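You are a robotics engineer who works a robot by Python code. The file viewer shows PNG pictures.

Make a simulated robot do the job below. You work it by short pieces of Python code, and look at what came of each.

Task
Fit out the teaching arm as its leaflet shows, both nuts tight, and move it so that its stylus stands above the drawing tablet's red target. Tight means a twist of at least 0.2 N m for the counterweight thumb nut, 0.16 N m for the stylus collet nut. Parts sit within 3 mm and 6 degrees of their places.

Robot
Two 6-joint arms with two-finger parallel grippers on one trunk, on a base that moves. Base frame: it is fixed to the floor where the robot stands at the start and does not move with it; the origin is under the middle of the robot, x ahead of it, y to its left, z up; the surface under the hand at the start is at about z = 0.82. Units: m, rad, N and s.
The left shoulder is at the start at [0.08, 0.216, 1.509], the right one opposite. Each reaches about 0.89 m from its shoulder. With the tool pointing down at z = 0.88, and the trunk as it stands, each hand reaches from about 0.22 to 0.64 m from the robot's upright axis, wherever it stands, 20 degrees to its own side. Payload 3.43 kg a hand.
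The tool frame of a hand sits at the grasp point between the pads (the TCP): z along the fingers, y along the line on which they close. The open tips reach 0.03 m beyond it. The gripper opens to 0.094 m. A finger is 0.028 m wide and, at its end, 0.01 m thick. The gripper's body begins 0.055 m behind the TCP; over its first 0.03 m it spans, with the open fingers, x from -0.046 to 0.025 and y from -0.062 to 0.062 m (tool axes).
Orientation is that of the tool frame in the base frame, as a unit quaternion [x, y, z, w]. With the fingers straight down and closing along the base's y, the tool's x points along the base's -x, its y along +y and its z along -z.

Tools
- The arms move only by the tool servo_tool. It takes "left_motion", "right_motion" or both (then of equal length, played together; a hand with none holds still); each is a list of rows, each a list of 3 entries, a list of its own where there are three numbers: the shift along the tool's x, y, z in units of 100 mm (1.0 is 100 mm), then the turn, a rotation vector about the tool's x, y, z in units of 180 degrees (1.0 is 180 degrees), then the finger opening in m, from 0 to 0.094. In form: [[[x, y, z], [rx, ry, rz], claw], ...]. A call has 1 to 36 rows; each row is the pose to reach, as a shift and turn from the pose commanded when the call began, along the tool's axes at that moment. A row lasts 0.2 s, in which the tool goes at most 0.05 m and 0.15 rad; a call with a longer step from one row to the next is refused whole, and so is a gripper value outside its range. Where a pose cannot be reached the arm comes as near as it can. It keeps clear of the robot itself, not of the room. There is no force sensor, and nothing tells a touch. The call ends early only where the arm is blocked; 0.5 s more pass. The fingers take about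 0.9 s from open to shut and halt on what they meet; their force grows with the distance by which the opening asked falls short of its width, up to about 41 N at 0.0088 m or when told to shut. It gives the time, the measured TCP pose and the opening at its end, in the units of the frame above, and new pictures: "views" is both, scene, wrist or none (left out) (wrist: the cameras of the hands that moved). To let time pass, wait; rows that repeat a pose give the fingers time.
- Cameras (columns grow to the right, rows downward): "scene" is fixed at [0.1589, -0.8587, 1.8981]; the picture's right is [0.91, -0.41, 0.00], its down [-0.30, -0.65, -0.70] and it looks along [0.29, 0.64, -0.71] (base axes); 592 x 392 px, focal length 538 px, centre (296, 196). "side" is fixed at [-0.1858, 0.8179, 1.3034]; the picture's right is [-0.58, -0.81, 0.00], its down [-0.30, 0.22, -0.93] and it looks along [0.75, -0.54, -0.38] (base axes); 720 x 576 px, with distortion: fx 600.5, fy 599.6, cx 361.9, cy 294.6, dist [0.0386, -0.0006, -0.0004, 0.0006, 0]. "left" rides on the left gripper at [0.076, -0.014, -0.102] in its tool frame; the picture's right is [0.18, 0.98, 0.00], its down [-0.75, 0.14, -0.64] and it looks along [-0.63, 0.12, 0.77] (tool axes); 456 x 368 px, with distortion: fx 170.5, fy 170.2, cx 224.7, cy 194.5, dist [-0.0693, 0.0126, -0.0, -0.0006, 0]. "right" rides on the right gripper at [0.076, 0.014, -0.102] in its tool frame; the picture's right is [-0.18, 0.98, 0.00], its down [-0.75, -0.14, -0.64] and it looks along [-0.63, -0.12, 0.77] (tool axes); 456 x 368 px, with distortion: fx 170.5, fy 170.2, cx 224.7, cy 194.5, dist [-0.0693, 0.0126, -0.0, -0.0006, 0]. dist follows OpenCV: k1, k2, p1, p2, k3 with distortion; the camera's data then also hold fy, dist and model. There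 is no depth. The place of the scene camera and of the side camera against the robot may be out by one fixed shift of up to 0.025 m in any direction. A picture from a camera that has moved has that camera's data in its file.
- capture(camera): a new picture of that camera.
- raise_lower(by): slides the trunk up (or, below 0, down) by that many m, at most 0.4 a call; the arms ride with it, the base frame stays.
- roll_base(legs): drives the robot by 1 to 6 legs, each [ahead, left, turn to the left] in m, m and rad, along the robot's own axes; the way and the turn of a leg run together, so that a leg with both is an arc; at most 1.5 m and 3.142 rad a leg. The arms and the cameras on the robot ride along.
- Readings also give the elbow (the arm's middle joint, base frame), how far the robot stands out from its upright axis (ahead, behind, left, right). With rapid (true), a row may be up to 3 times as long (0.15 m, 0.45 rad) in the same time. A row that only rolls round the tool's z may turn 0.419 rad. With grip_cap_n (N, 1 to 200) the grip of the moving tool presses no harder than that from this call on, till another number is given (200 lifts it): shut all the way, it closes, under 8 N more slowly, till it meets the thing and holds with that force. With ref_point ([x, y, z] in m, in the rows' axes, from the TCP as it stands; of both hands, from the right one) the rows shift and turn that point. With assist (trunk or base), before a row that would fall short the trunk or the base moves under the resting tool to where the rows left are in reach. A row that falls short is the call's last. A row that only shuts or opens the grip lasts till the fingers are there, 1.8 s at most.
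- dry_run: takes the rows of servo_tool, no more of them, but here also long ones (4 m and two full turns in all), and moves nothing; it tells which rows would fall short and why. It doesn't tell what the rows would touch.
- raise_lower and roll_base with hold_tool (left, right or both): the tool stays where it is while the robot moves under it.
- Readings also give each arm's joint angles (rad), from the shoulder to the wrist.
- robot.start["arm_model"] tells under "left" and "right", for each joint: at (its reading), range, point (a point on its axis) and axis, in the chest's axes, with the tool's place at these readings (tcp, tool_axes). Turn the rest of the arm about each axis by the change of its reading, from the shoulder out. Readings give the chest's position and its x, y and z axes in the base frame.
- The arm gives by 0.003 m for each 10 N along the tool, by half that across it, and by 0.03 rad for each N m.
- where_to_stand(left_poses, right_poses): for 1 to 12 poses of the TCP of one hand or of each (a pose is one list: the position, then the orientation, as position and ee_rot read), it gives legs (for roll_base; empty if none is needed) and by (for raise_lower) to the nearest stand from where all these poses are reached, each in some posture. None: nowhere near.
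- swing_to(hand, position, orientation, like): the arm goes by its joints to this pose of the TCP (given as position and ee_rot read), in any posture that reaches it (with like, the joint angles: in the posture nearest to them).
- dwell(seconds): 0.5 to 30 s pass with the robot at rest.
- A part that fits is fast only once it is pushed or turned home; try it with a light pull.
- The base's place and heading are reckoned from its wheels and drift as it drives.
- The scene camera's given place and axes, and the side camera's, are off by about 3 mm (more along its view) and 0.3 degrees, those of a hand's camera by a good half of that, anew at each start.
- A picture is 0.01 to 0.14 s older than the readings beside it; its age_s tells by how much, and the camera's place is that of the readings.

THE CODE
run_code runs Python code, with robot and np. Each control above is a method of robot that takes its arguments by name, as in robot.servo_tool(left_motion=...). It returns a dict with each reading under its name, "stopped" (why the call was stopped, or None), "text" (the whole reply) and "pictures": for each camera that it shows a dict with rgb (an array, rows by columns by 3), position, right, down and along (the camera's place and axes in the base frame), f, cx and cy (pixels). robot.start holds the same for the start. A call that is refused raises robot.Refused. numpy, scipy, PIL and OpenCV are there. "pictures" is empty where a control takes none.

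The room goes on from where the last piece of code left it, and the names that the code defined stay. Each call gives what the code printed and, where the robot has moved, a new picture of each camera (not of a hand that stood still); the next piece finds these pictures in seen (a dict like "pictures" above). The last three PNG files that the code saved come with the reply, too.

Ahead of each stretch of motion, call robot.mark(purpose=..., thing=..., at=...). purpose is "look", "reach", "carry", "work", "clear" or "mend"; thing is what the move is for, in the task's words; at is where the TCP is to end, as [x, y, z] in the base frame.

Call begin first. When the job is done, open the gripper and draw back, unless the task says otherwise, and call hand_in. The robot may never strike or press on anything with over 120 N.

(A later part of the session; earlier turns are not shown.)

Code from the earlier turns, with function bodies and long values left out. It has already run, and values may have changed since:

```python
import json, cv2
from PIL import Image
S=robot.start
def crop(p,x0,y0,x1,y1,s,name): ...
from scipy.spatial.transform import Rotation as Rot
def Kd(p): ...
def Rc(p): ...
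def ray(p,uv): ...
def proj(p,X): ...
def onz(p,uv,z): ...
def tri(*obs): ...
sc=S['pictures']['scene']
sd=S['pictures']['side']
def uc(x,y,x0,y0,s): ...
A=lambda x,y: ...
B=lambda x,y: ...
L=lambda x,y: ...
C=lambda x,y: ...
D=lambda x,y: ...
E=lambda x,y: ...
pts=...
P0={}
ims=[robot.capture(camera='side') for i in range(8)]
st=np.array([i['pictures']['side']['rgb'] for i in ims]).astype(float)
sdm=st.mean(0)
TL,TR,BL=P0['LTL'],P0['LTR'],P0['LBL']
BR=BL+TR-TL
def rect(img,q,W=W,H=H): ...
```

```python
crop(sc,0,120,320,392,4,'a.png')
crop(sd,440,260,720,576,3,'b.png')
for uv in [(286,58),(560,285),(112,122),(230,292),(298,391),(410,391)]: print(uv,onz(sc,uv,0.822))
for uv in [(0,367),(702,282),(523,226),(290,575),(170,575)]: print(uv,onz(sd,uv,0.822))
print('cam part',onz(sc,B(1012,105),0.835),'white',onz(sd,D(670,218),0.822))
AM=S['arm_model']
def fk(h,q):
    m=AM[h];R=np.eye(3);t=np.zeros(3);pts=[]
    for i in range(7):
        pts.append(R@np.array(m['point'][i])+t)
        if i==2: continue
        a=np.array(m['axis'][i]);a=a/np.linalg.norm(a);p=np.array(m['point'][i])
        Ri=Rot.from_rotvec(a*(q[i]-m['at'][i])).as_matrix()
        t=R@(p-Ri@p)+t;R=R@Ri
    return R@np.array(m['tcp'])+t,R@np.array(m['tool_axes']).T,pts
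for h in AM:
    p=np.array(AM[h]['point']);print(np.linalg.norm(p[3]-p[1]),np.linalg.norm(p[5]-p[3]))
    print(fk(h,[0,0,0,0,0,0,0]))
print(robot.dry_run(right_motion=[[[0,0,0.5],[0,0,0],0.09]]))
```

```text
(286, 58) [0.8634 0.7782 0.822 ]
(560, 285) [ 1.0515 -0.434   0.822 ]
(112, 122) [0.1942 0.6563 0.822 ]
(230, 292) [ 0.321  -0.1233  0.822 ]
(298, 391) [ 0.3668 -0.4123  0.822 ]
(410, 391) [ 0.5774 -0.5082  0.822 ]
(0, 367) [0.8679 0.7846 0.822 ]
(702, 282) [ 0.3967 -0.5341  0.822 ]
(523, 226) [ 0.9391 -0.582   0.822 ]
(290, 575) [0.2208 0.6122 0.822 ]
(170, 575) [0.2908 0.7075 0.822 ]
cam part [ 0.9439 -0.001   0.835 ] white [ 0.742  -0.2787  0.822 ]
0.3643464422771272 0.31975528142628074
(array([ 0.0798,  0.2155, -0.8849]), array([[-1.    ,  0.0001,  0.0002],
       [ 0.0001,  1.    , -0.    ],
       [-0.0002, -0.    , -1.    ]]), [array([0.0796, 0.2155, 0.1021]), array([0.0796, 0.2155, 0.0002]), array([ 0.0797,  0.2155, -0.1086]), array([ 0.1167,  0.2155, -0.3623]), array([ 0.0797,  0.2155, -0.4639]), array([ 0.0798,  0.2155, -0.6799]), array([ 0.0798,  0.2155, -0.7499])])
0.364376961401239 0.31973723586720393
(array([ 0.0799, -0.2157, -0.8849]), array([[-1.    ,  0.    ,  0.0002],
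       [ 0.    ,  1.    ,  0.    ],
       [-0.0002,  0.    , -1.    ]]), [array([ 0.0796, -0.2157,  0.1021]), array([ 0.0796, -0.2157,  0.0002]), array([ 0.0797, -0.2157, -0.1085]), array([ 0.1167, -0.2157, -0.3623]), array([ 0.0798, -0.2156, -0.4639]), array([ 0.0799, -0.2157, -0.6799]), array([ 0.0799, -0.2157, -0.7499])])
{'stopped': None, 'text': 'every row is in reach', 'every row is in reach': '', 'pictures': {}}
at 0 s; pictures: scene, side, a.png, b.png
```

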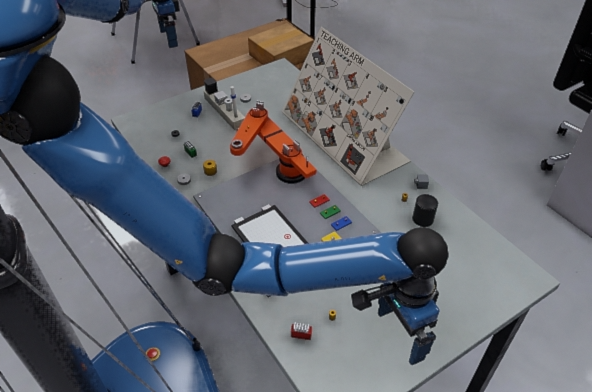

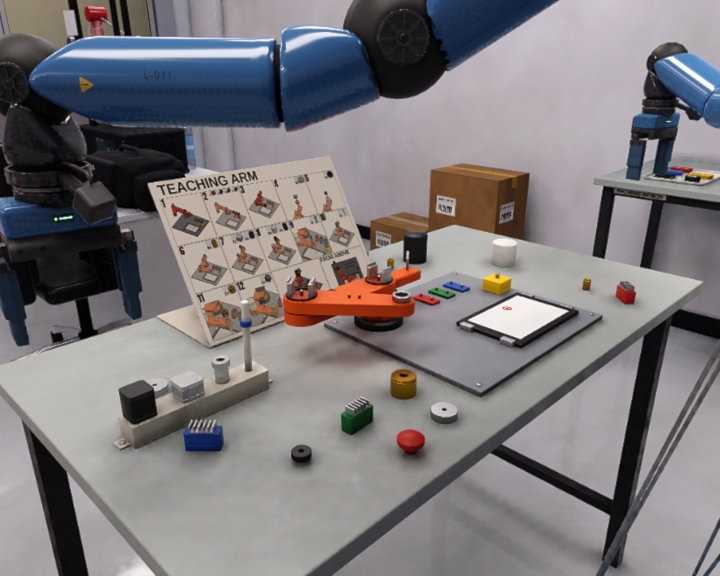

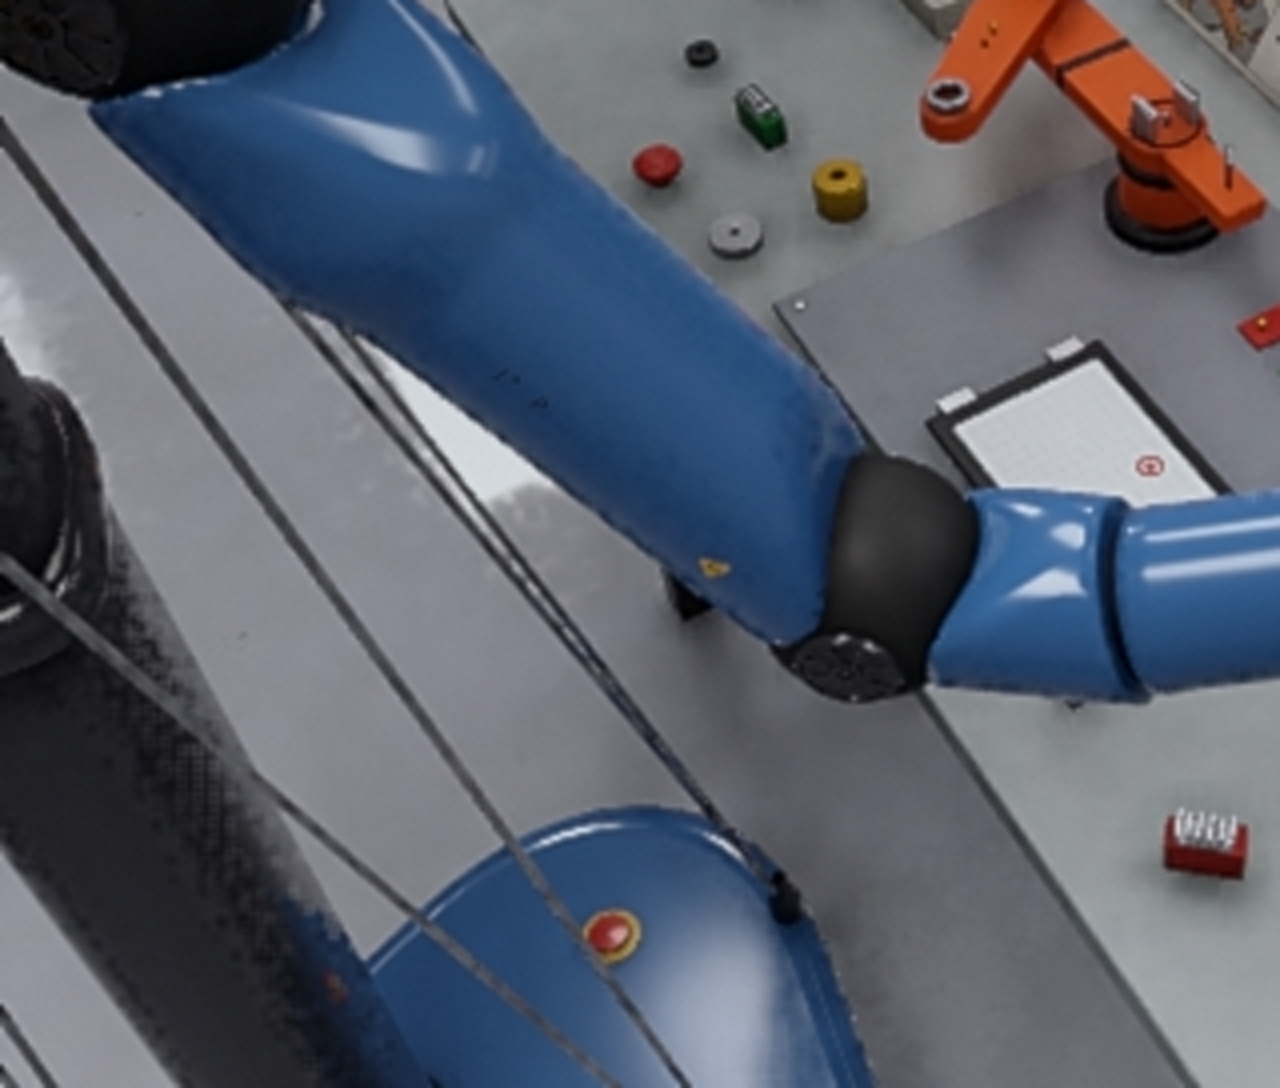

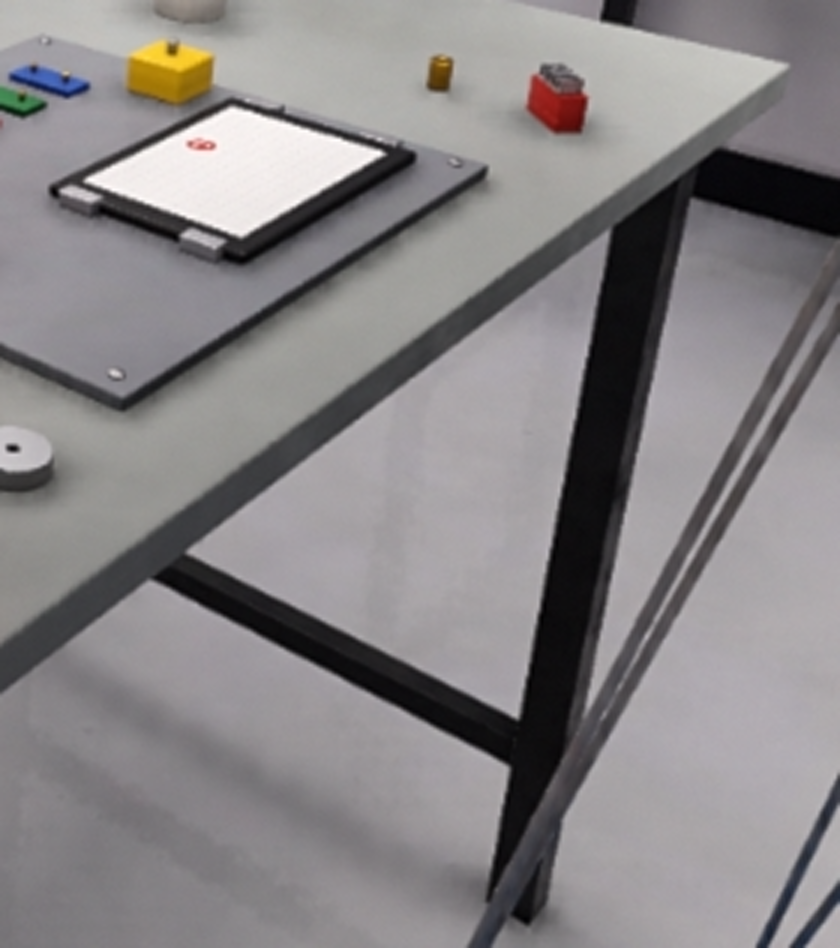

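```python
def plane(p,a,b):
    o,v1=ray(p,a);_,v2=ray(p,b);n=np.cross(v1,v2);n/=np.linalg.norm(n);return n,n@o
n1,d1=plane(sc,uc(786,900,0,120,4),uc(320,320,0,120,4))
n2,d2=plane(sd,uc(480,940,440,260,3),uc(840,280,440,260,3))
for z in [0.2,0.3,0.5,0.7,0.8,0.9,1.0]:
    print(z,np.linalg.solve(np.array([n1,n2,[0,0,1]]),[d1,d2,z]))
# planar arm model for a vertical tool
def arm_planar(h,base,trunk,X):
    bx,by,bh=base;sy=0.2156 if h=='left' else -0.2156
    sh=np.array([bx+0.08*np.cos(bh)-sy*np.sin(bh),by+0.08*np.sin(bh)+sy*np.cos(bh),1.508+trunk])
    w=np.array(X)+[0,0,0.205];r=np.hypot(*(w-sh)[:2]);dz=w[2]-sh[2];d=np.hypot(r,dz)
    a,b=0.3644,0.3197
    if d>a+b: return dict(d=round(d,3),ok=False)
    al=np.arctan2(dz,r)-np.arccos((a*a+d*d-b*b)/(2*a*d))
    er,ez=a*np.cos(al),a*np.sin(al)
    fa=np.arctan2(dz-ez,r-er)
    return dict(d=round(d,3),r=round(r,3),az=round(np.degrees(np.arctan2(*(w-sh)[1::-1]))),elz=round(sh[2]+ez,3),elr=round(er,3),fore=round(np.degrees(fa)+6.6))
T={'left':dict(green=(.385,.41,.84),blue=(.466,.596,.84),estop=(.3,.386,.84),w1=(.33,.3,.84),w2=(.6375,.606,.84),bm=(.536,.654,.88),padg=(.655,.005,.85),padb=(.662,-.044,.85),es=(.605,-.105,.88),stud=(.695,.228,.96),sho=(.624,.193,.96),elb=(.46,.115,.97),ring=(.512,-.033,.97),ringhi=(.512,-.033,1.10)),
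'right':dict(red=(.43,-.295,.84),cN=(.513,-.284,.84),cF=(.8685,-.03,.84),bc=(.876,-.11,.87),wc=(.742,-.279,.87),cam=(.944,0,.84),padr=(.647,.053,.85),sho=(.624,.193,.98),shohi=(.624,.193,1.06),elb=(.46,.115,1.0),elbhi=(.46,.115,1.07),camp=(.48,.05,.96))}
for base,tr in [((0,0,0),-0.15),((0.1,0.05,0.16),-0.12),((0.15,0.05,0.16),-0.3)]:
    print(base,tr)
    for h in T:
        for k,X in T[h].items(): print('  ',h,k,arm_planar(h,base,tr,X))
```

```text
at64(0.393), 'az': -15, 'elz': np.float64(1.013), 'elr': np.float64(0.117), 'fore': 37}
   left ring {'d': np.float64(0.531), 'r': np.float64(0.498), 'az': -30, 'elz': np.float64(1.055), 'elr': np.float64(0.202), 'fore': 29}
   left ringhi {'d': np.float64(0.501), 'r': np.float64(0.498), 'az': -30, 'elz': np.float64(1.098), 'elr': np.float64(0.255), 'fore': 47}
   right red {'d': np.float64(0.476), 'r': np.float64(0.359), 'az': -13, 'elz': np.float64(0.996), 'elr': np.float64(0.043), 'fore': 15}
   right cN {'d': np.float64(0.539), 'r': np.float64(0.438), 'az': -9, 'elz': np.float64(1.014), 'elr': np.float64(0.12), 'fore': 12}
   right cF {'d': np.float64(0.868), 'ok': False}
   right bc {'d': np.float64(0.851), 'ok': False}
   right wc {'d': np.float64(0.723), 'ok': False}
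   right cam {'d': np.float64(0.944), 'ok': False}
   right padr {'d': np.float64(0.697), 'ok': False}
   right sho {'d': np.float64(0.702), 'ok': False}
   right shohi {'d': np.float64(0.687), 'ok': False}
   right elb {'d': np.float64(0.526), 'r': np.float64(0.504), 'az': 41, 'elz': np.float64(1.065), 'elr': np.float64(0.216), 'fore': 33}
   right elbhi {'d': np.float64(0.51), 'r': np.float64(0.504), 'az': 41, 'elz': np.float64(1.088), 'elr': np.float64(0.245), 'fore': 42}
   right camp {'d': np.float64(0.517), 'r': np.float64(0.48), 'az': 34, 'elz': np.float64(1.044), 'elr': np.float64(0.184), 'fore': 29}
(0.1, 0.05, 0.16) -0.12
   left green {'d': np.float64(0.44), 'r': np.float64(0.275), 'az': 29, 'elz': np.float64(1.026), 'elr': np.float64(-0.044), 'fore': 10}
   left blue {'d': np.float64(0.569), 'r': np.float64(0.454), 'az': 45, 'elz': np.float64(1.049), 'elr': np.float64(0.134), 'fore': 6}
   left estop {'d': np.float64(0.392), 'r': np.float64(0.191), 'az': 35, 'elz': np.float64(1.047), 'elr': np.float64(-0.129), 'fore': 6}
   left w1 {'d': np.float64(0.391), 'r': np.float64(0.187), 'az': 8, 'elz': np.float64(1.049), 'elr': np.float64(-0.133), 'fore': 6}
   left w2 {'d': np.float64(0.685), 'ok': False}
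   left bm {'d': np.float64(0.623), 'r': np.float64(0.544), 'az': 44, 'elz': np.float64(1.101), 'elr': np.float64(0.225), 'fore': 4}
   left padg {'d': np.float64(0.667), 'r': np.float64(0.578), 'az': -28, 'elz': np.float64(1.144), 'elr': np.float64(0.271), 'fore': -10}
   left padb {'d': np.float64(0.693), 'ok': False}
   left es {'d': np.float64(0.67), 'r': np.float64(0.597), 'az': -40, 'elz': np.float64(1.164), 'elr': np.float64(0.288), 'fore': -8}
   left stud {'d': np.float64(0.596), 'r': np.float64(0.552), 'az': -5, 'elz': np.float64(1.111), 'elr': np.float64(0.237), 'fore': 16}
   left sho {'d': np.float64(0.535), 'r': np.float64(0.486), 'az': -10, 'elz': np.float64(1.072), 'elr': np.float64(0.181), 'fore': 24}
   left elb {'d': np.float64(0.413), 'r': np.float64(0.354), 'az': -27, 'elz': np.float64(1.03), 'elr': np.float64(0.069), 'fore': 34}
   left ring {'d': np.float64(0.525), 'r': np.float64(0.48), 'az': -40, 'elz': np.float64(1.07), 'elr': np.float64(0.178), 'fore': 26}
   left ringhi {'d': np.float64(0.487), 'r': np.float64(0.48), 'az': -40, 'elz': np.float64(1.105), 'elr': np.float64(0.23), 'fore': 45}
   right red {'d': np.float64(0.431), 'r': np.float64(0.261), 'az': -34, 'elz': np.float64(1.028), 'elr': np.float64(-0.059), 'fore': 10}
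   right cN {'d': np.float64(0.475), 'r': np.float64(0.328), 'az': -24, 'elz': np.float64(1.024), 'elr': np.float64(0.009), 'fore': 10}
   right cF {'d': np.float64(0.749), 'ok': False}
   right bc {'d': np.float64(0.734), 'ok': False}
   right wc {'d': np.float64(0.628), 'r': np.float64(0.544), 'az': -14, 'elz': np.float64(1.102), 'elr': np.float64(0.226), 'fore': 2}
   right cam {'d': np.float64(0.821), 'ok': False}
   right padr {'d': np.float64(0.583), 'r': np.float64(0.479), 'az': 25, 'elz': np.float64(1.06), 'elr': np.float64(0.159), 'fore': 6}
   right sho {'d': np.float64(0.572), 'r': np.float64(0.535), 'az': 40, 'elz': np.float64(1.102), 'elr': np.float64(0.226), 'fore': 22}
   right shohi {'d': np.float64(0.549), 'r': np.float64(0.535), 'az': 40, 'elz': np.float64(1.122), 'elr': np.float64(0.249), 'fore': 33}
   right elb {'d': np.float64(0.406), 'r': np.float64(0.362), 'az': 47, 'elz': np.float64(1.035), 'elr': np.float64(0.091), 'fore': 39}
   right elbhi {'d': np.float64(0.379), 'r': np.float64(0.362), 'az': 47, 'elz': np.float64(1.05), 'elr': np.float64(0.135), 'fore': 51}
   right camp {'d': np.float64(0.401), 'r': np.float64(0.333), 'az': 37, 'elz': np.float64(1.026), 'elr': np.float64(0.045), 'fore': 32}
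(0.15, 0.05, 0.16) -0.3
   left green {'d': np.float64(0.284), 'r': np.float64(0.233), 'az': 35, 'elz': np.float64(0.844), 'elr': np.float64(-0.016), 'fore': 46}
   left blue {'d': np.float64(0.45), 'r': np.float64(0.42), 'az': 50, 'elz': np.float64(0.875), 'elr': np.float64(0.149), 'fore': 39}
   left estop {'d': np.float64(0.223), 'r': np.float64(0.153), 'az': 46, 'elz': np.float64(0.86), 'elr': np.float64(-0.108), 'fore': 42}
   left w1 {'d': np.float64(0.213), 'r': np.float64(0.138), 'az': 10, 'elz': np.float64(0.867), 'elr': np.float64(-0.128), 'fore': 40}
   left w2 {'d': np.float64(0.576), 'r': np.float64(0.553), 'az': 37, 'elz': np.float64(0.943), 'elr': np.float64(0.25), 'fore': 25}
   left bm {'d': np.float64(0.524), 'r': np.float64(0.51), 'az': 48, 'elz': np.float64(0.927), 'elr': np.float64(0.232), 'fore': 36}
   left padg {'d': np.float64(0.555), 'r': np.float64(0.534), 'az': -30, 'elz': np.float64(0.933), 'elr': np.float64(0.239), 'fore': 29}
   left padb {'d': np.float64(0.587), 'r': np.float64(0.566), 'az': -34, 'elz': np.float64(0.955), 'elr': np.float64(0.262), 'fore': 25}
   left es {'d': np.float64(0.573), 'r': np.float64(0.56), 'az': -43, 'elz': np.float64(0.959), 'elr': np.float64(0.266), 'fore': 30}
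   left stud {'d': np.float64(0.504), 'r': np.float64(0.503), 'az': -5, 'elz': np.float64(0.955), 'elr': np.float64(0.262), 'fore': 48}
   left sho {'d': np.float64(0.439), 'r': np.float64(0.437), 'az': -11, 'elz': np.float64(0.924), 'elr': np.float64(0.228), 'fore': 56}
   left elb {'d': np.float64(0.312), 'r': np.float64(0.31), 'az': -31, 'elz': np.float64(0.887), 'elr': np.float64(0.172), 'fore': 71}
   left ring {'d': np.float64(0.444), 'r': np.float64(0.443), 'az': -44, 'elz': np.float64(0.931), 'elr': np.float64(0.236), 'fore': 56}
   left ringhi {'d': np.float64(0.453), 'r': np.float64(0.443), 'az': -44, 'elz': np.float64(1.015), 'elr': np.float64(0.309), 'fore': 72}
   right red {'d': np.float64(0.274), 'r': np.float64(0.221), 'az': -41, 'elz': np.float64(0.845), 'elr': np.float64(-0.028), 'fore': 45}
   right cN {'d': np.float64(0.327), 'r': np.float64(0.283), 'az': -28, 'elz': np.float64(0.845), 'elr': np.float64(0.034), 'fore': 45}
   right cF {'d': np.float64(0.638), 'r': np.float64(0.617), 'az': 11, 'elz': np.float64(1.002), 'elr': np.float64(0.3), 'fore': 14}
   right bc {'d': np.float64(0.628), 'r': np.float64(0.614), 'az': 4, 'elz': np.float64(1.004), 'elr': np.float64(0.302), 'fore': 19}
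   right wc {'d': np.float64(0.513), 'r': np.float64(0.496), 'az': -15, 'elz': np.float64(0.916), 'elr': np.float64(0.218), 'fore': 36}
   right cam {'d': np.float64(0.716), 'ok': False}
   right padr {'d': np.float64(0.46), 'r': np.float64(0.434), 'az': 28, 'elz': np.float64(0.883), 'elr': np.float64(0.165), 'fore': 39}
   right sho {'d': np.float64(0.498), 'r': np.float64(0.498), 'az': 44, 'elz': np.float64(0.962), 'elr': np.float64(0.269), 'fore': 51}
   right shohi {'d': np.float64(0.501), 'r': np.float64(0.498), 'az': 44, 'elz': np.float64(1.01), 'elr': np.float64(0.306), 'fore': 60}
   right elb {'d': np.float64(0.33), 'r': np.float64(0.33), 'az': 53, 'elz': np.float64(0.909), 'elr': np.float64(0.209), 'fore': 74}
   right elbhi {'d': np.float64(0.337), 'r': np.float64(0.33), 'az': 53, 'elz': np.float64(0.961), 'elr': np.float64(0.268), 'fore': 85}
   right camp {'d': np.float64(0.298), 'r': np.float64(0.295), 'az': 43, 'elz': np.float64(0.878), 'elr': np.float64(0.154), 'fore': 71}
at 0 s; pictures: none, as the robot has not moved
```

```python
for z in [0.2,0.3,0.5,0.7,0.8,0.9,1.0]:
    print(z,np.linalg.solve(np.array([n1,n2,[0,0,1]]),[d1,d2,z]))
def trange(h,base,X):
    ok=[]
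    for tr in np.arange(-0.45,0.001,0.01):
        a=arm_planar(h,base,tr,X)
        if 'fore' in a and a['fore']<=23 and a['d']<0.672 and a['elz']>0.98: ok.append(tr)
    return (round(float(min(ok)),2),round(float(max(ok)),2)) if ok else None
bases=[(0,0,0),(0.08,0.05,0.16),(0.13,0.05,0.16),(0.13,0.1,0.16),(0.18,0.05,0.16),(0.2,0.1,0.16)]
print(bases)
for h in T:
    for k,X in T[h].items(): print(h,k,[trange(h,b,X) for b in bases])
print(robot.where_to_stand(right_poses=[[.944,0,.84,0,1,0,0]]))
```

```text
0.2 [ 0.4029 -0.4386  0.2   ]
0.3 [ 0.383  -0.4444  0.3   ]
0.5 [ 0.3434 -0.4561  0.5   ]
0.7 [ 0.3037 -0.4678  0.7   ]
0.8 [ 0.2838 -0.4737  0.8   ]
0.9 [ 0.264  -0.4796  0.9   ]
1.0 [ 0.2442 -0.4854  1.    ]
[(0, 0, 0), (0.08, 0.05, 0.16), (0.13, 0.05, 0.16), (0.13, 0.1, 0.16), (0.18, 0.05, 0.16), (0.2, 0.1, 0.16)]
left green [(-0.16, 0.0), (-0.16, 0.0), (-0.16, 0.0), (-0.17, 0.0), (-0.17, 0.0), (-0.19, 0.0)]
left blue [(-0.24, -0.07), (-0.19, 0.0), (-0.18, 0.0), (-0.17, 0.0), (-0.17, 0.0), (-0.16, 0.0)]
left estop [(-0.16, 0.0), (-0.17, 0.0), (-0.19, 0.0), (-0.2, 0.0), (-0.21, 0.0), (-0.24, 0.0)]
left w1 [(-0.16, 0.0), (-0.17, 0.0), (-0.19, 0.0), (-0.19, 0.0), (-0.22, 0.0), (-0.24, 0.0)]
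left w2 [None, (-0.31, -0.19), (-0.26, -0.11), (-0.24, -0.07), (-0.23, -0.05), (-0.2, 0.0)]
left bm [(-0.35, -0.2), (-0.25, -0.06), (-0.22, -0.01), (-0.2, 0.0), (-0.2, 0.0), (-0.17, 0.0)]
left padg [(-0.32, -0.18), (-0.29, -0.15), (-0.25, -0.07), (-0.27, -0.12), (-0.22, -0.02), (-0.22, -0.03)]
left padb [(-0.36, -0.25), (-0.34, -0.21), (-0.28, -0.12), (-0.32, -0.18), (-0.24, -0.06), (-0.25, -0.08)]
left es [(-0.32, -0.16), (-0.31, -0.15), (-0.26, -0.08), (-0.31, -0.14), (-0.23, -0.03), (-0.25, -0.06)]
left stud [(-0.24, -0.08), (-0.18, 0.0), (-0.14, 0.0), (-0.14, 0.0), (-0.11, 0.0), (-0.1, 0.0)]
left sho [(-0.16, 0.0), (-0.13, 0.0), (-0.1, 0.0), (-0.1, 0.0), (-0.08, 0.0), (-0.08, 0.0)]
left elb [(-0.07, 0.0), (-0.06, 0.0), (-0.06, 0.0), (-0.06, 0.0), (-0.06, 0.0), (-0.06, 0.0)]
left ring [(-0.11, 0.0), (-0.11, 0.0), (-0.09, 0.0), (-0.11, 0.0), (-0.08, 0.0), (-0.09, 0.0)]
left ringhi [None, None, None, None, None, None]
right red [(-0.16, 0.0), (-0.16, 0.0), (-0.17, 0.0), (-0.16, 0.0), (-0.18, 0.0), (-0.17, 0.0)]
right cN [(-0.18, 0.0), (-0.16, 0.0), (-0.16, 0.0), (-0.16, 0.0), (-0.16, 0.0), (-0.16, 0.0)]
right cF [None, None, (-0.35, -0.25), (-0.34, -0.23), (-0.28, -0.14), (-0.25, -0.1)]
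right bc [None, None, (-0.36, -0.22), (-0.36, -0.21), (-0.29, -0.11), (-0.26, -0.07)]
right wc [(-0.45, -0.35), (-0.26, -0.07), (-0.22, -0.01), (-0.23, -0.03), (-0.19, 0.0), (-0.19, 0.0)]
right cam [None, None, None, None, (-0.44, -0.4), (-0.36, -0.26)]
right padr [(-0.34, -0.22), (-0.21, -0.01), (-0.19, 0.0), (-0.18, 0.0), (-0.17, 0.0), (-0.16, 0.0)]
right sho [None, (-0.14, 0.0), (-0.11, 0.0), (-0.09, 0.0), (-0.09, 0.0), (-0.07, 0.0)]
right shohi [None, (-0.06, 0.0), (-0.03, 0.0), (-0.01, 0.0), (-0.01, 0.0), None]
right elb [(-0.08, 0.0), (-0.03, 0.0), (-0.03, 0.0), (-0.03, 0.0), (-0.03, 0.0), (-0.03, 0.0)]
right elbhi [(-0.01, 0.0), None, None, None, None, None]
right camp [(-0.11, 0.0), (-0.07, 0.0), (-0.07, 0.0), (-0.07, 0.0), (-0.07, 0.0), (-0.08, 0.0)]
{'stopped': None, 'text': 'legs: [[0.15, 0.0, 0.0], [0.0, 0.0, 0.524]]\nby: -0.4', 'legs': [[0.15, 0.0, 0.0], [0.0, 0.0, 0.524]], 'by': -0.4, 'pictures': {}}
at 0 s; pictures: scene, side
```

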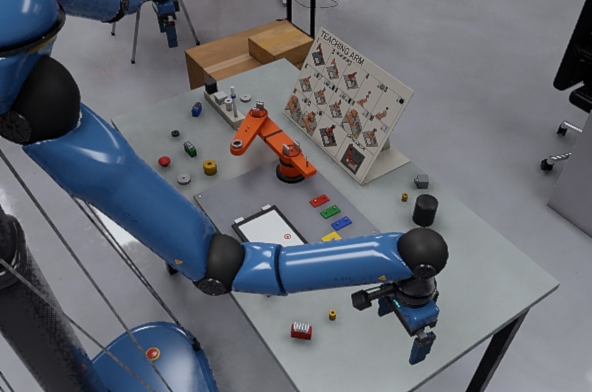

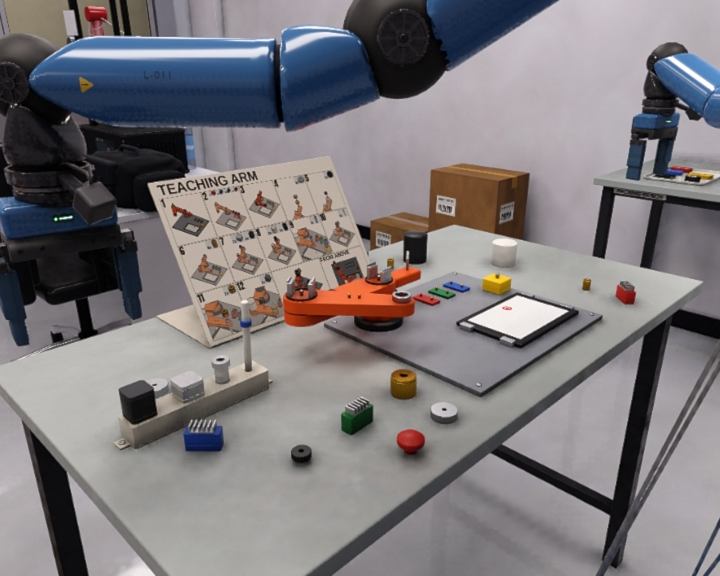

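```python
def ony(p,uv,y):
    o,v=ray(p,uv); return o+v*(y-o[1])/v[1]
for uv in [uc(786,900,0,120,4),uc(540,600,0,120,4),uc(320,320,0,120,4)]: print(ony(sc,uv,0))
for uv in [uc(480,940,440,260,3),uc(840,280,440,260,3),uc(840,320,440,260,3),uc(770,940,440,260,3)]: print(ony(sd,uv,0),ony(sd,uv,0.2))
for r in np.arange(0.1,0.69,0.04):
    zs=[z for z in np.arange(0.8,1.3,0.005) if (lambda a:'fore' in a and a['fore']<=24 and a['d']<0.68)(arm_planar('left',(0,0,0),0,(0.08+r,0.2156,z)))]
    print(round(r,2),(round(min(zs),3),round(max(zs),3)) if zs else None)
print(arm_planar('right',(0,0,0),0,S['right_position']),arm_planar('left',(0,0,0),0,S['left_position']))
```

```text
[0.2233 0.     0.4441]
[0.1301 0.     0.8661]
[0.0761 0.     1.1274]
[0.2284 0.     0.4406] [0.1271 0.2    0.6516]
[0.1249 0.     0.9226] [0.0489 0.2    1.0157]
[0.121 0.    0.904] [0.046  0.2    1.0016]
[0.0856 0.     0.5663] [0.0193 0.2    0.7466]
0.1 (np.float64(0.8), np.float64(1.095))
0.14 (np.float64(0.8), np.float64(1.075))
0.18 (np.float64(0.8), np.float64(1.055))
0.22 (np.float64(0.8), np.float64(1.045))
0.26 (np.float64(0.8), np.float64(1.035))
0.3 (np.float64(0.8), np.float64(1.035))
0.34 (np.float64(0.8), np.float64(1.035))
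0.38 (np.float64(0.8), np.float64(1.04))
0.42 (np.float64(0.8), np.float64(1.055))
0.46 (np.float64(0.805), np.float64(1.07))
0.5 (np.float64(0.845), np.float64(1.09))
0.54 (np.float64(0.895), np.float64(1.12))
0.58 (np.float64(0.95), np.float64(1.16))
0.62 (np.float64(1.025), np.float64(1.215))
0.66 (np.float64(1.145), np.float64(1.295))
{'d': np.float64(0.567), 'r': np.float64(0.514), 'az': -30, 'elz': np.float64(1.204), 'elr': np.float64(0.201), 'fore': 18} {'d': np.float64(0.664), 'r': np.float64(0.62), 'az': 56, 'elz': np.float64(1.304), 'elr': np.float64(0.302), 'fore': 0}
at 0 s; pictures: none, as the robot has not moved
```

```python
import time
R0=np.diag([-1.,1.,-1.])
def Rof(yaw,tx=0,ty=0):  # degrees; tilt is a rotation vector in base axes
    return Rot.from_rotvec(np.radians([tx,ty,0])).as_matrix()@Rot.from_euler('z',yaw,degrees=True).as_matrix()@R0
def meas(r,h): return np.array(r[h+'_position'],float),Rot.from_quat(r[h+'_ee_rot']).as_matrix()
def yawof(R):
    M=R@R0.T; q=Rot.from_matrix(M).as_quat(); yaw=2*np.arctan2(q[2],q[3])
    t=Rot.from_matrix(M@Rot.from_euler('z',-yaw).as_matrix()).as_rotvec()
    return np.array([(np.degrees(yaw)+180)%360-180,np.degrees(t[0]),np.degrees(t[1])])
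CMD={};WID={'left':0.094,'right':0.094};LAST=S;PICS=[];LOG=[]
def sync(h,r=None):
    r=r or LAST;p,R=meas(r,h);y=yawof(R)
    if h in CMD: y[0]+=360*round((CMD[h][3]-y[0])/360)
    CMD[h]=np.r_[p,y]
for h in('left','right'): sync(h);CMD[h][3:]=0
def keep(r,tag=''):
    global LAST
    if 'left_position' in r: LAST=r
    out={}
    for c,p in r.get('pictures',{}).items():
        p=dict(p);p['cam']=c;p['tag']=tag;p['id']=len(PICS)
        if c in CMD: p['tcp']=meas(LAST,c);p['cmd']=CMD[c].copy();p['w']=LAST[c+'_width']
        PICS.append(p);out[c]=p
    return out
for c in ('scene','side','left','right'): keep({'pictures':{c:S['pictures'][c]}},'start')
def snap(c,tag='',n=3):
    ps=[robot.capture(camera=c)['pictures'][c] for i in range(n)]
    p=dict(ps[-1]);p['rgb']=np.mean([q['rgb'] for q in ps],0).round().astype(np.uint8)
    return keep({'pictures':{c:p}},tag)[c]
def W(x=None,y=None,z=None,yaw=None,w=None,v=0.04,tx=None,ty=None,rnd=0.03,hold=0,vr=7.5): return dict(p=[x,y,z,yaw,tx,ty],w=w,v=v,rnd=rnd,hold=hold,vr=vr)
def plan(h,wps):
    P=[np.r_[CMD[h],WID[h]]];V=[];VR=[]
    for k in wps:
        n=P[-1].copy()
        for i,a in enumerate(k['p']+[k['w']]):
            if a is not None:n[i]=a
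        P.append(n);V.append(k['v']);VR.append(k['vr'])
    dense=[P[0]];vs=[];vrs=[]
    def line(a,b,v,vr):
        for t in np.linspace(0,1,61)[1:]: dense.append(a+(b-a)*t);vs.append(v);vrs.append(vr)
    for i in range(1,len(P)):
        l0=np.linalg.norm((P[i]-P[i-1])[:3])
        l1=np.linalg.norm((P[i+1]-P[i])[:3]) if i<len(P)-1 else 0
        rr=min(wps[i-1]['rnd'],l0/2,l1/2)
        if rr>1e-4:
            a=P[i]+(P[i-1]-P[i])*rr/l0;b=P[i]+(P[i+1]-P[i])*rr/l1
            line(dense[-1],a,V[i-1],VR[i-1])
            for t in np.linspace(0,1,31)[1:]:
                dense.append((1-t)**2*a+2*t*(1-t)*P[i]+t*t*b);vs.append(V[i-1]*(1-t)+V[i]*t);vrs.append(VR[i])
        else: line(dense[-1],P[i],V[i-1],VR[i-1])
    dense=np.array(dense);d=np.diff(dense,axis=0)
    dt=np.maximum(np.linalg.norm(d[:,:3],axis=1)/np.array(vs),np.linalg.norm(d[:,3:6],axis=1)/np.array(vrs))+1e-9
    t=np.r_[0,np.cumsum(dt)]
    if t[-1]<1e-3: out=[P[-1]]
    else:
        ease=1.0 if t[-1]>2.5 else 0.0
        n=int(np.ceil(t[-1]+ease));wgt=np.ones(n)
        if ease: wgt[0]=wgt[-1]=0.5
        tt=np.cumsum(wgt)/wgt.sum()*t[-1]
        out=[np.array([np.interp(x,t,dense[:,j]) for j in range(7)]) for x in tt]
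    return out+[P[-1]]*wps[-1]['hold']
def rows(h,poses,c=None):
    c=CMD[h] if c is None else c;Rr=Rof(*c[3:6]);out=[]
    for q in poses:
        s=Rr.T@(q[:3]-c[:3])/0.1
        if np.allclose(q[4:6],c[4:6],atol=1e-9): rv=np.array([0,0,-(q[3]-c[3])/180])
        else: rv=Rot.from_matrix(Rr.T@Rof(*q[3:6])).as_rotvec()/np.pi
        out.append([[float(x) for x in s],[float(x) for x in rv],float(np.clip(q[6],0,0.094))])
    return out
def status(hs=('left','right')):
    for h in hs:
        p,R=meas(LAST,h);y=yawof(R);e=np.r_[(p-CMD[h][:3])*1000,(y[0]-CMD[h][3]+180)%360-180,y[1:]-CMD[h][4:]]
        print(h,'at',p,'yaw,tilt',y.round(2),'err mm/deg',e.round(2),'w',LAST[h+'_width'],'q',LAST[h+'_joint angles'])
    print('t',LAST['time_s'],'trunk',LAST['trunk travel left (down, up)'],'chest',LAST['chest position'],'stopped',LAST['stopped'])
def dry(**kw):
    for h,w in kw.items():
        ps=plan(h,w);ix=np.unique(np.linspace(0,len(ps)-1,min(36,len(ps))).round().astype(int))
        print(h,len(ps),'rows:',robot.dry_run(**{h+'_motion':rows(h,[ps[i] for i in ix])})['text'])
def go(left=None,right=None,cap=None,quiet=False,check=True,**kw):
    pl={h:plan(h,w) for h,w in(('left',left),('right',right)) if w}
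    n=max(len(p) for p in pl.values())
    for h in pl: pl[h]+= [pl[h][-1]]*(n-len(pl[h]))
    if cap is not None: kw['grip_cap_n']=cap
    for i in range(0,n,36):
        a={h+'_motion':rows(h,pl[h][i:i+36]) for h in pl}
        if check:
            t=robot.dry_run(**a)['text']
            if 'every row is in reach' not in t: raise RuntimeError(t)
        r=robot.servo_tool(**a,views='none',**kw);keep(r)
        for h in pl: e=pl[h][i:i+36][-1];CMD[h]=e[:6].copy();WID[h]=e[6]
        LOG.append((r,{h:CMD[h].copy() for h in CMD}))
        if r['stopped']:
            print('STOPPED',r['text']);status(tuple(pl));raise RuntimeError('stopped')
    if not quiet: status(tuple(pl))
    return r
robot.mark(purpose='reach',thing='stand at the table for the parts',at=[0.42,0.84,1.064])
r=robot.roll_base(legs=[[0.112,0.039,0.16]]);keep(r);print(r['text'])
for h in CMD: sync(h)
status()
```

```text
time_s: 2.3
left_position: [0.4145, 0.8378, 1.063]
left_ee_rot: [-0.08, 0.997, -0.001, -0.001]
left_width: 0.0939
left_joint angles: [0.979, 0.876, 0.0, 0.698, 0.0, -1.574, -0.979]
left_elbow: [0.2794, 0.5495, 1.3057]
right_position: [0.7057, -0.3307, 1.0638]
right_ee_rot: [-0.08, 0.997, 0.0, -0.001]
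right_width: 0.0942
right_joint angles: [0.52, 0.483, 0.0, 1.408, 0.0, -1.892, -0.52]
right_elbow: [0.4086, -0.2241, 1.2036]
trunk travel left (down, up): [-0.84, 0.0]
robot x, y, heading: [0.1094, 0.0478, 0.161]
stands out: [0.58, 0.385, 0.793, 0.533]
chest position: [0.1117, 0.051, 1.5079]
chest axes: [[0.9872, 0.1592, -0.0015], [-0.1592, 0.9872, -0.0006], [0.0014, 0.0009, 1.0]]
left at [0.4145 0.8378 1.063 ] yaw,tilt [ 9.18 -0.12  0.11] err mm/deg [0. 0. 0. 0. 0. 0.] w 0.0939 q [0.979, 0.876, 0.0, 0.698, 0.0, -1.574, -0.979]
right at [ 0.7057 -0.3307  1.0638] yaw,tilt [ 9.18 -0.01  0.11] err mm/deg [0. 0. 0. 0. 0. 0.] w 0.0942 q [0.52, 0.483, 0.0, 1.408, 0.0, -1.892, -0.52]
t 2.3 trunk [-0.84, 0.0] chest [0.1117, 0.051, 1.5079] stopped None
at 2 s; pictures: scene, right, left, side
```

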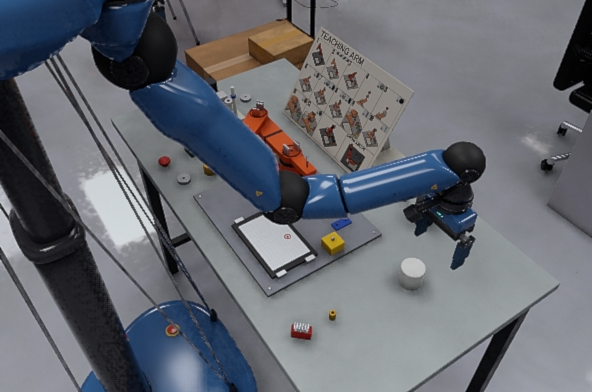

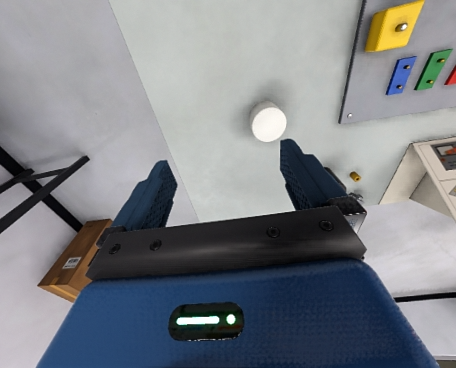

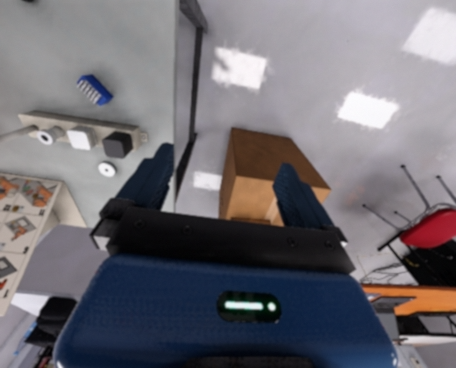

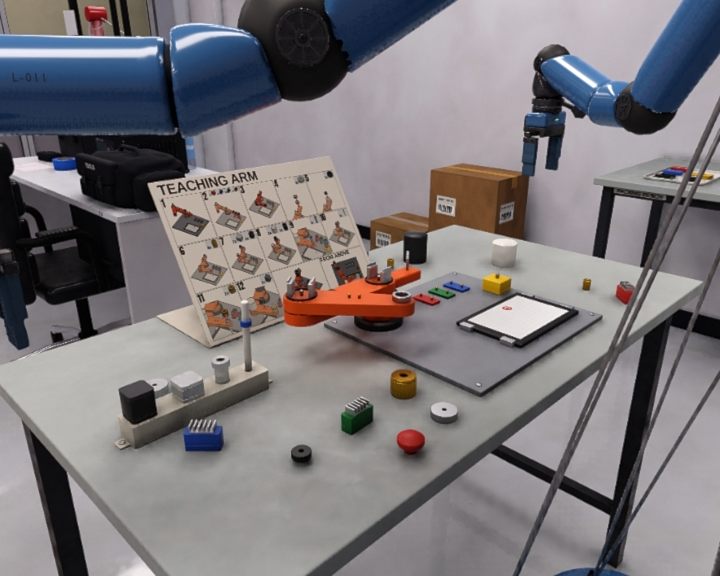

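```python
for c in('scene','side','left','right'): snap(c,'stand')
def camrel(p):
    t,R=p['tcp'];return R.T@(np.array(p['position'])-t),R.T@Rc(p)
for p in PICS:
    if 'tcp' in p:
        a,b=camrel(p);print(p['id'],p['cam'],p['tag'],a,np.degrees(Rot.from_matrix(b).as_rotvec()))
def ortho(p,c,half=0.04,n=560,grid=0.01,gain=1.0,marks=(),gam=1.0):
    # top view: up = +x, left = +y
    c=np.array(c,float);s=np.linspace(half,-half,n)
    X=np.stack([c[0]+s[:,None]+0*s[None,:],c[1]+0*s[:,None]+s[None,:],np.full((n,n),c[2])],-1).reshape(-1,3)
    uv=proj(p,X).reshape(n,n,2).astype(np.float32)
    im=cv2.remap(np.ascontiguousarray(p['rgb']),uv[...,0],uv[...,1],cv2.INTER_CUBIC)
    im=np.clip(255*(im/255.*gain)**gam,0,255).astype(np.uint8)
    px=lambda x,y:(int(round((half-(y-c[1]))/(2*half)*(n-1))),int(round((half-(x-c[0]))/(2*half)*(n-1))))
    ov=im.copy()
    for g in np.arange(np.ceil((c[0]-half)/grid),(c[0]+half)/grid)*grid:
        r=px(g,0)[1];cv2.line(ov,(0,r),(n,r),(0,255,255),1);cv2.putText(im,'%.0f'%(g*1000),(2,r-2),0,0.4,(255,255,0),1);cv2.putText(ov,'%.0f'%(g*1000),(2,r-2),0,0.4,(255,255,0),1)
    for g in np.arange(np.ceil((c[1]-half)/grid),(c[1]+half)/grid)*grid:
        q=px(0,g)[0];cv2.line(ov,(q,0),(q,n),(0,255,255),1);cv2.putText(im,'%.0f'%(g*1000),(q+2,n-4),0,0.4,(255,255,0),1);cv2.putText(ov,'%.0f'%(g*1000),(q+2,n-4),0,0.4,(255,255,0),1)
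    im=cv2.addWeighted(im,0.72,ov,0.28,0)
    for m in marks:
        cv2.drawMarker(im,px(m[0],m[1]),(255,0,255),cv2.MARKER_CROSS,10,1)
        if len(m)>2: cv2.circle(im,px(m[0],m[1]),int(round(m[2]/(2*half)*(n-1))),(255,0,255),1,cv2.LINE_AA)
    cv2.putText(im,'%s #%s z=%.4f'%(p.get('cam'),p.get('id'),c[2]),(50,14),0,0.5,(255,255,255),1)
    return im
def sheet(ims,name,cols=3):
    h=max(i.shape[0] for i in ims);w=max(i.shape[1] for i in ims)
    ims=[np.pad(i,((0,h-i.shape[0]+2),(0,w-i.shape[1]+2),(0,0))) for i in ims]
    cols=min(cols,len(ims))
    while len(ims)%cols: ims.append(np.zeros_like(ims[0]))
    Image.fromarray(np.vstack([np.hstack(ims[i:i+cols]) for i in range(0,len(ims),cols)])).save(name)
sheet([ortho(PICS[i],(*P0[k][:2],0.847),0.045,450) for k in('green','blue','red') for i in (0,1,3 if k=='red' else 2)],'a.png')
```

```text
2 left start [ 0.0746 -0.0152 -0.1026] [-33.3483 -27.736   75.9088]
3 right start [ 0.077   0.0138 -0.1032] [-29.091  -34.9175  96.074 ]
7 left stand [ 0.0757 -0.014  -0.1025] [-33.2355 -27.6515  75.968 ]
8 right stand [ 0.0766  0.0148 -0.1028] [-29.0369 -35.0011  96.04  ]
at 2 s; pictures: a.png
```

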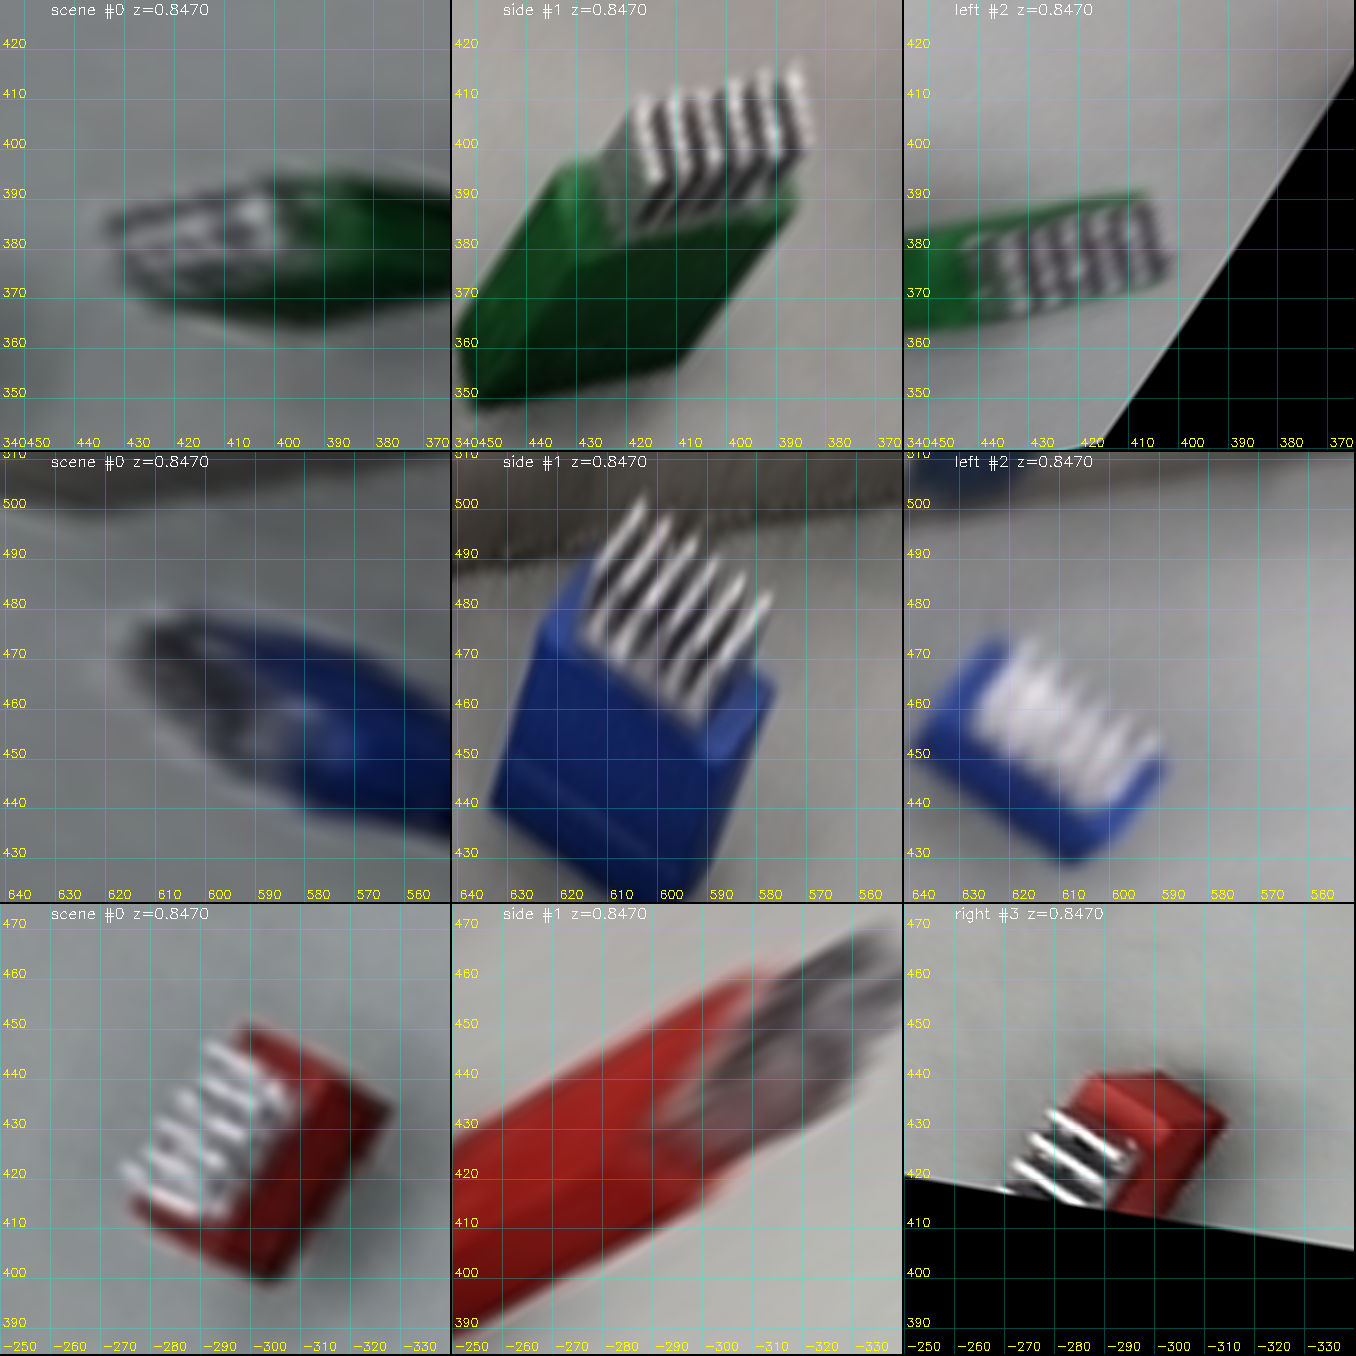

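```python
def shoulder(h,r=None):
    r=r or LAST;c=np.array(r['chest position']);ax=np.array(r['chest axes'])
    return c+0.0796*ax[0]+(0.2156 if h=='left' else -0.2156)*ax[1]
def armgeo(h,q,dz=0):
    sh=shoulder(h)+[0,0,dz];zt=Rof(*q[3:6])[:,2];w=q[:3]-0.205*zt
    r=np.hypot(*(w-sh)[:2]);dzz=w[2]-sh[2];d=np.hypot(r,dzz);a,b=0.3644,0.3197;rad=np.r_[(w-sh)[:2]/r,0]
    al=np.arctan2(dzz,r)-np.arccos(np.clip((a*a+d*d-b*b)/(2*a*d),-1,1));er,ez=a*np.cos(al),a*np.sin(al)
    fa=np.arctan2(dzz-ez,r-er)+np.radians(6.6);f=rad*np.cos(fa)+np.array([0,0,np.sin(fa)])
    return dict(pitch=np.degrees(np.arccos(f@zt)),d=d,r=r,rad=rad,elbow=sh+rad*er+[0,0,ez],az=np.degrees(np.arctan2(rad[1],rad[0])))
_plan=plan
PITCH=112.5
def plan(h,wps):
    wps=[dict(k,p=k['p'][:4]+[0 if a is None else a for a in k['p'][4:]]) for k in wps]
    ps=[p.copy() for p in _plan(h,wps)];ts=[];rs=[]
    for q in ps:
        rad=armgeo(h,q)['rad'];ax=np.array([rad[1],-rad[0]]);t=0
        while t<45:
            q2=q.copy();q2[4:6]+=ax*t
            if armgeo(h,q2)['pitch']<=PITCH:break
            t+=0.25
        ts.append(t);rs.append(ax)
    ts=np.array(ts)
    for i in range(len(ps)):
        t=max(ts[j]-3.0*abs(i-j) for j in range(len(ps))) if 0<i<len(ps)-1 else ts[i]
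        ps[i][4:6]+=rs[i]*t
    out=[];prev=np.r_[CMD[h],WID[h]]
    for q in ps:
        ang=np.linalg.norm(Rot.from_matrix(Rof(*prev[3:6]).T@Rof(*q[3:6])).as_rotvec())
        pure=np.allclose(prev[[0,1,2,4,5]],q[[0,1,2,4,5]],atol=1e-7)
        n=max(1,int(np.ceil(ang/(0.41 if pure else 0.148))))
        out+=[prev+(q-prev)*(j+1)/n for j in range(n)];prev=q
    return out
def trunk(by):
    z0=LAST['trunk travel left (down, up)'][1];r=robot.raise_lower(by=by);keep(r)
    dz=z0-r['trunk travel left (down, up)'][1]
    for h in CMD: CMD[h][2]+=by if abs(dz-by)<0.002 else dz
    status()
for h in CMD: CMD[h][3:]=[9.18,0,0]
wl=[W(0.38,0.415,1.045,11,w=0.075)];wr=[W(0.425,-0.29,1.045,57,w=0.075)]
dry(left=wl,right=wr);print(plan('left',wl)[-1],plan('right',wr)[-1])
robot.mark(purpose='reach',thing='green and red driver modules',at=[0.425,-0.29,0.856])
go(left=wl,right=wr)
for c in('left','right'): p=snap(c,'high1');a,b=camrel(p);print(p['id'],a,np.degrees(Rot.from_matrix(b).as_rotvec()))
```

```text
left 12 rows: every row is in reach
right 9 rows: right hand would fall short: row 9 (row 9: the arm would meet the robot's body; short by 0.018 m and 0.052 rad; no clear posture reaches the last pose from here; it does with the base 0.0 m ahead and 0.1 to the left; it does with the tool turned by [-0.227, 0.14, -0.017] rad about the base axes; with assist the robot looks for a place from which the rows are in reach)
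[ 0.38    0.415   1.045  11.      1.5774 -2.5518  0.075 ] [ 0.425  -0.29    1.045  57.     -1.4375 -2.0454  0.075 ]
Traceback (most recent call last):
  File "code12", line 43, in <module>
    go(left=wl,right=wr)
    ~~^^^^^^^^^^^^^^^^^^
  File "code10", line 89, in go
    if 'every row is in reach' not in t: raise RuntimeError(t)
                                         ^^^^^^^^^^^^^^^^^^^^^
RuntimeError: right hand would fall short: row 9, 10, 11, 12 (row 9: the arm would meet the robot's body; short by 0.018 m and 0.052 rad; no clear posture reaches the last pose from here; it does with the base 0.0 m ahead and 0.1 to the left; it does with the tool turned by [-0.227, 0.14, -0.017] rad about the base axes; with assist the robot looks for a place from which the rows are in reach)
at 2 s; pictures: scene, side
```

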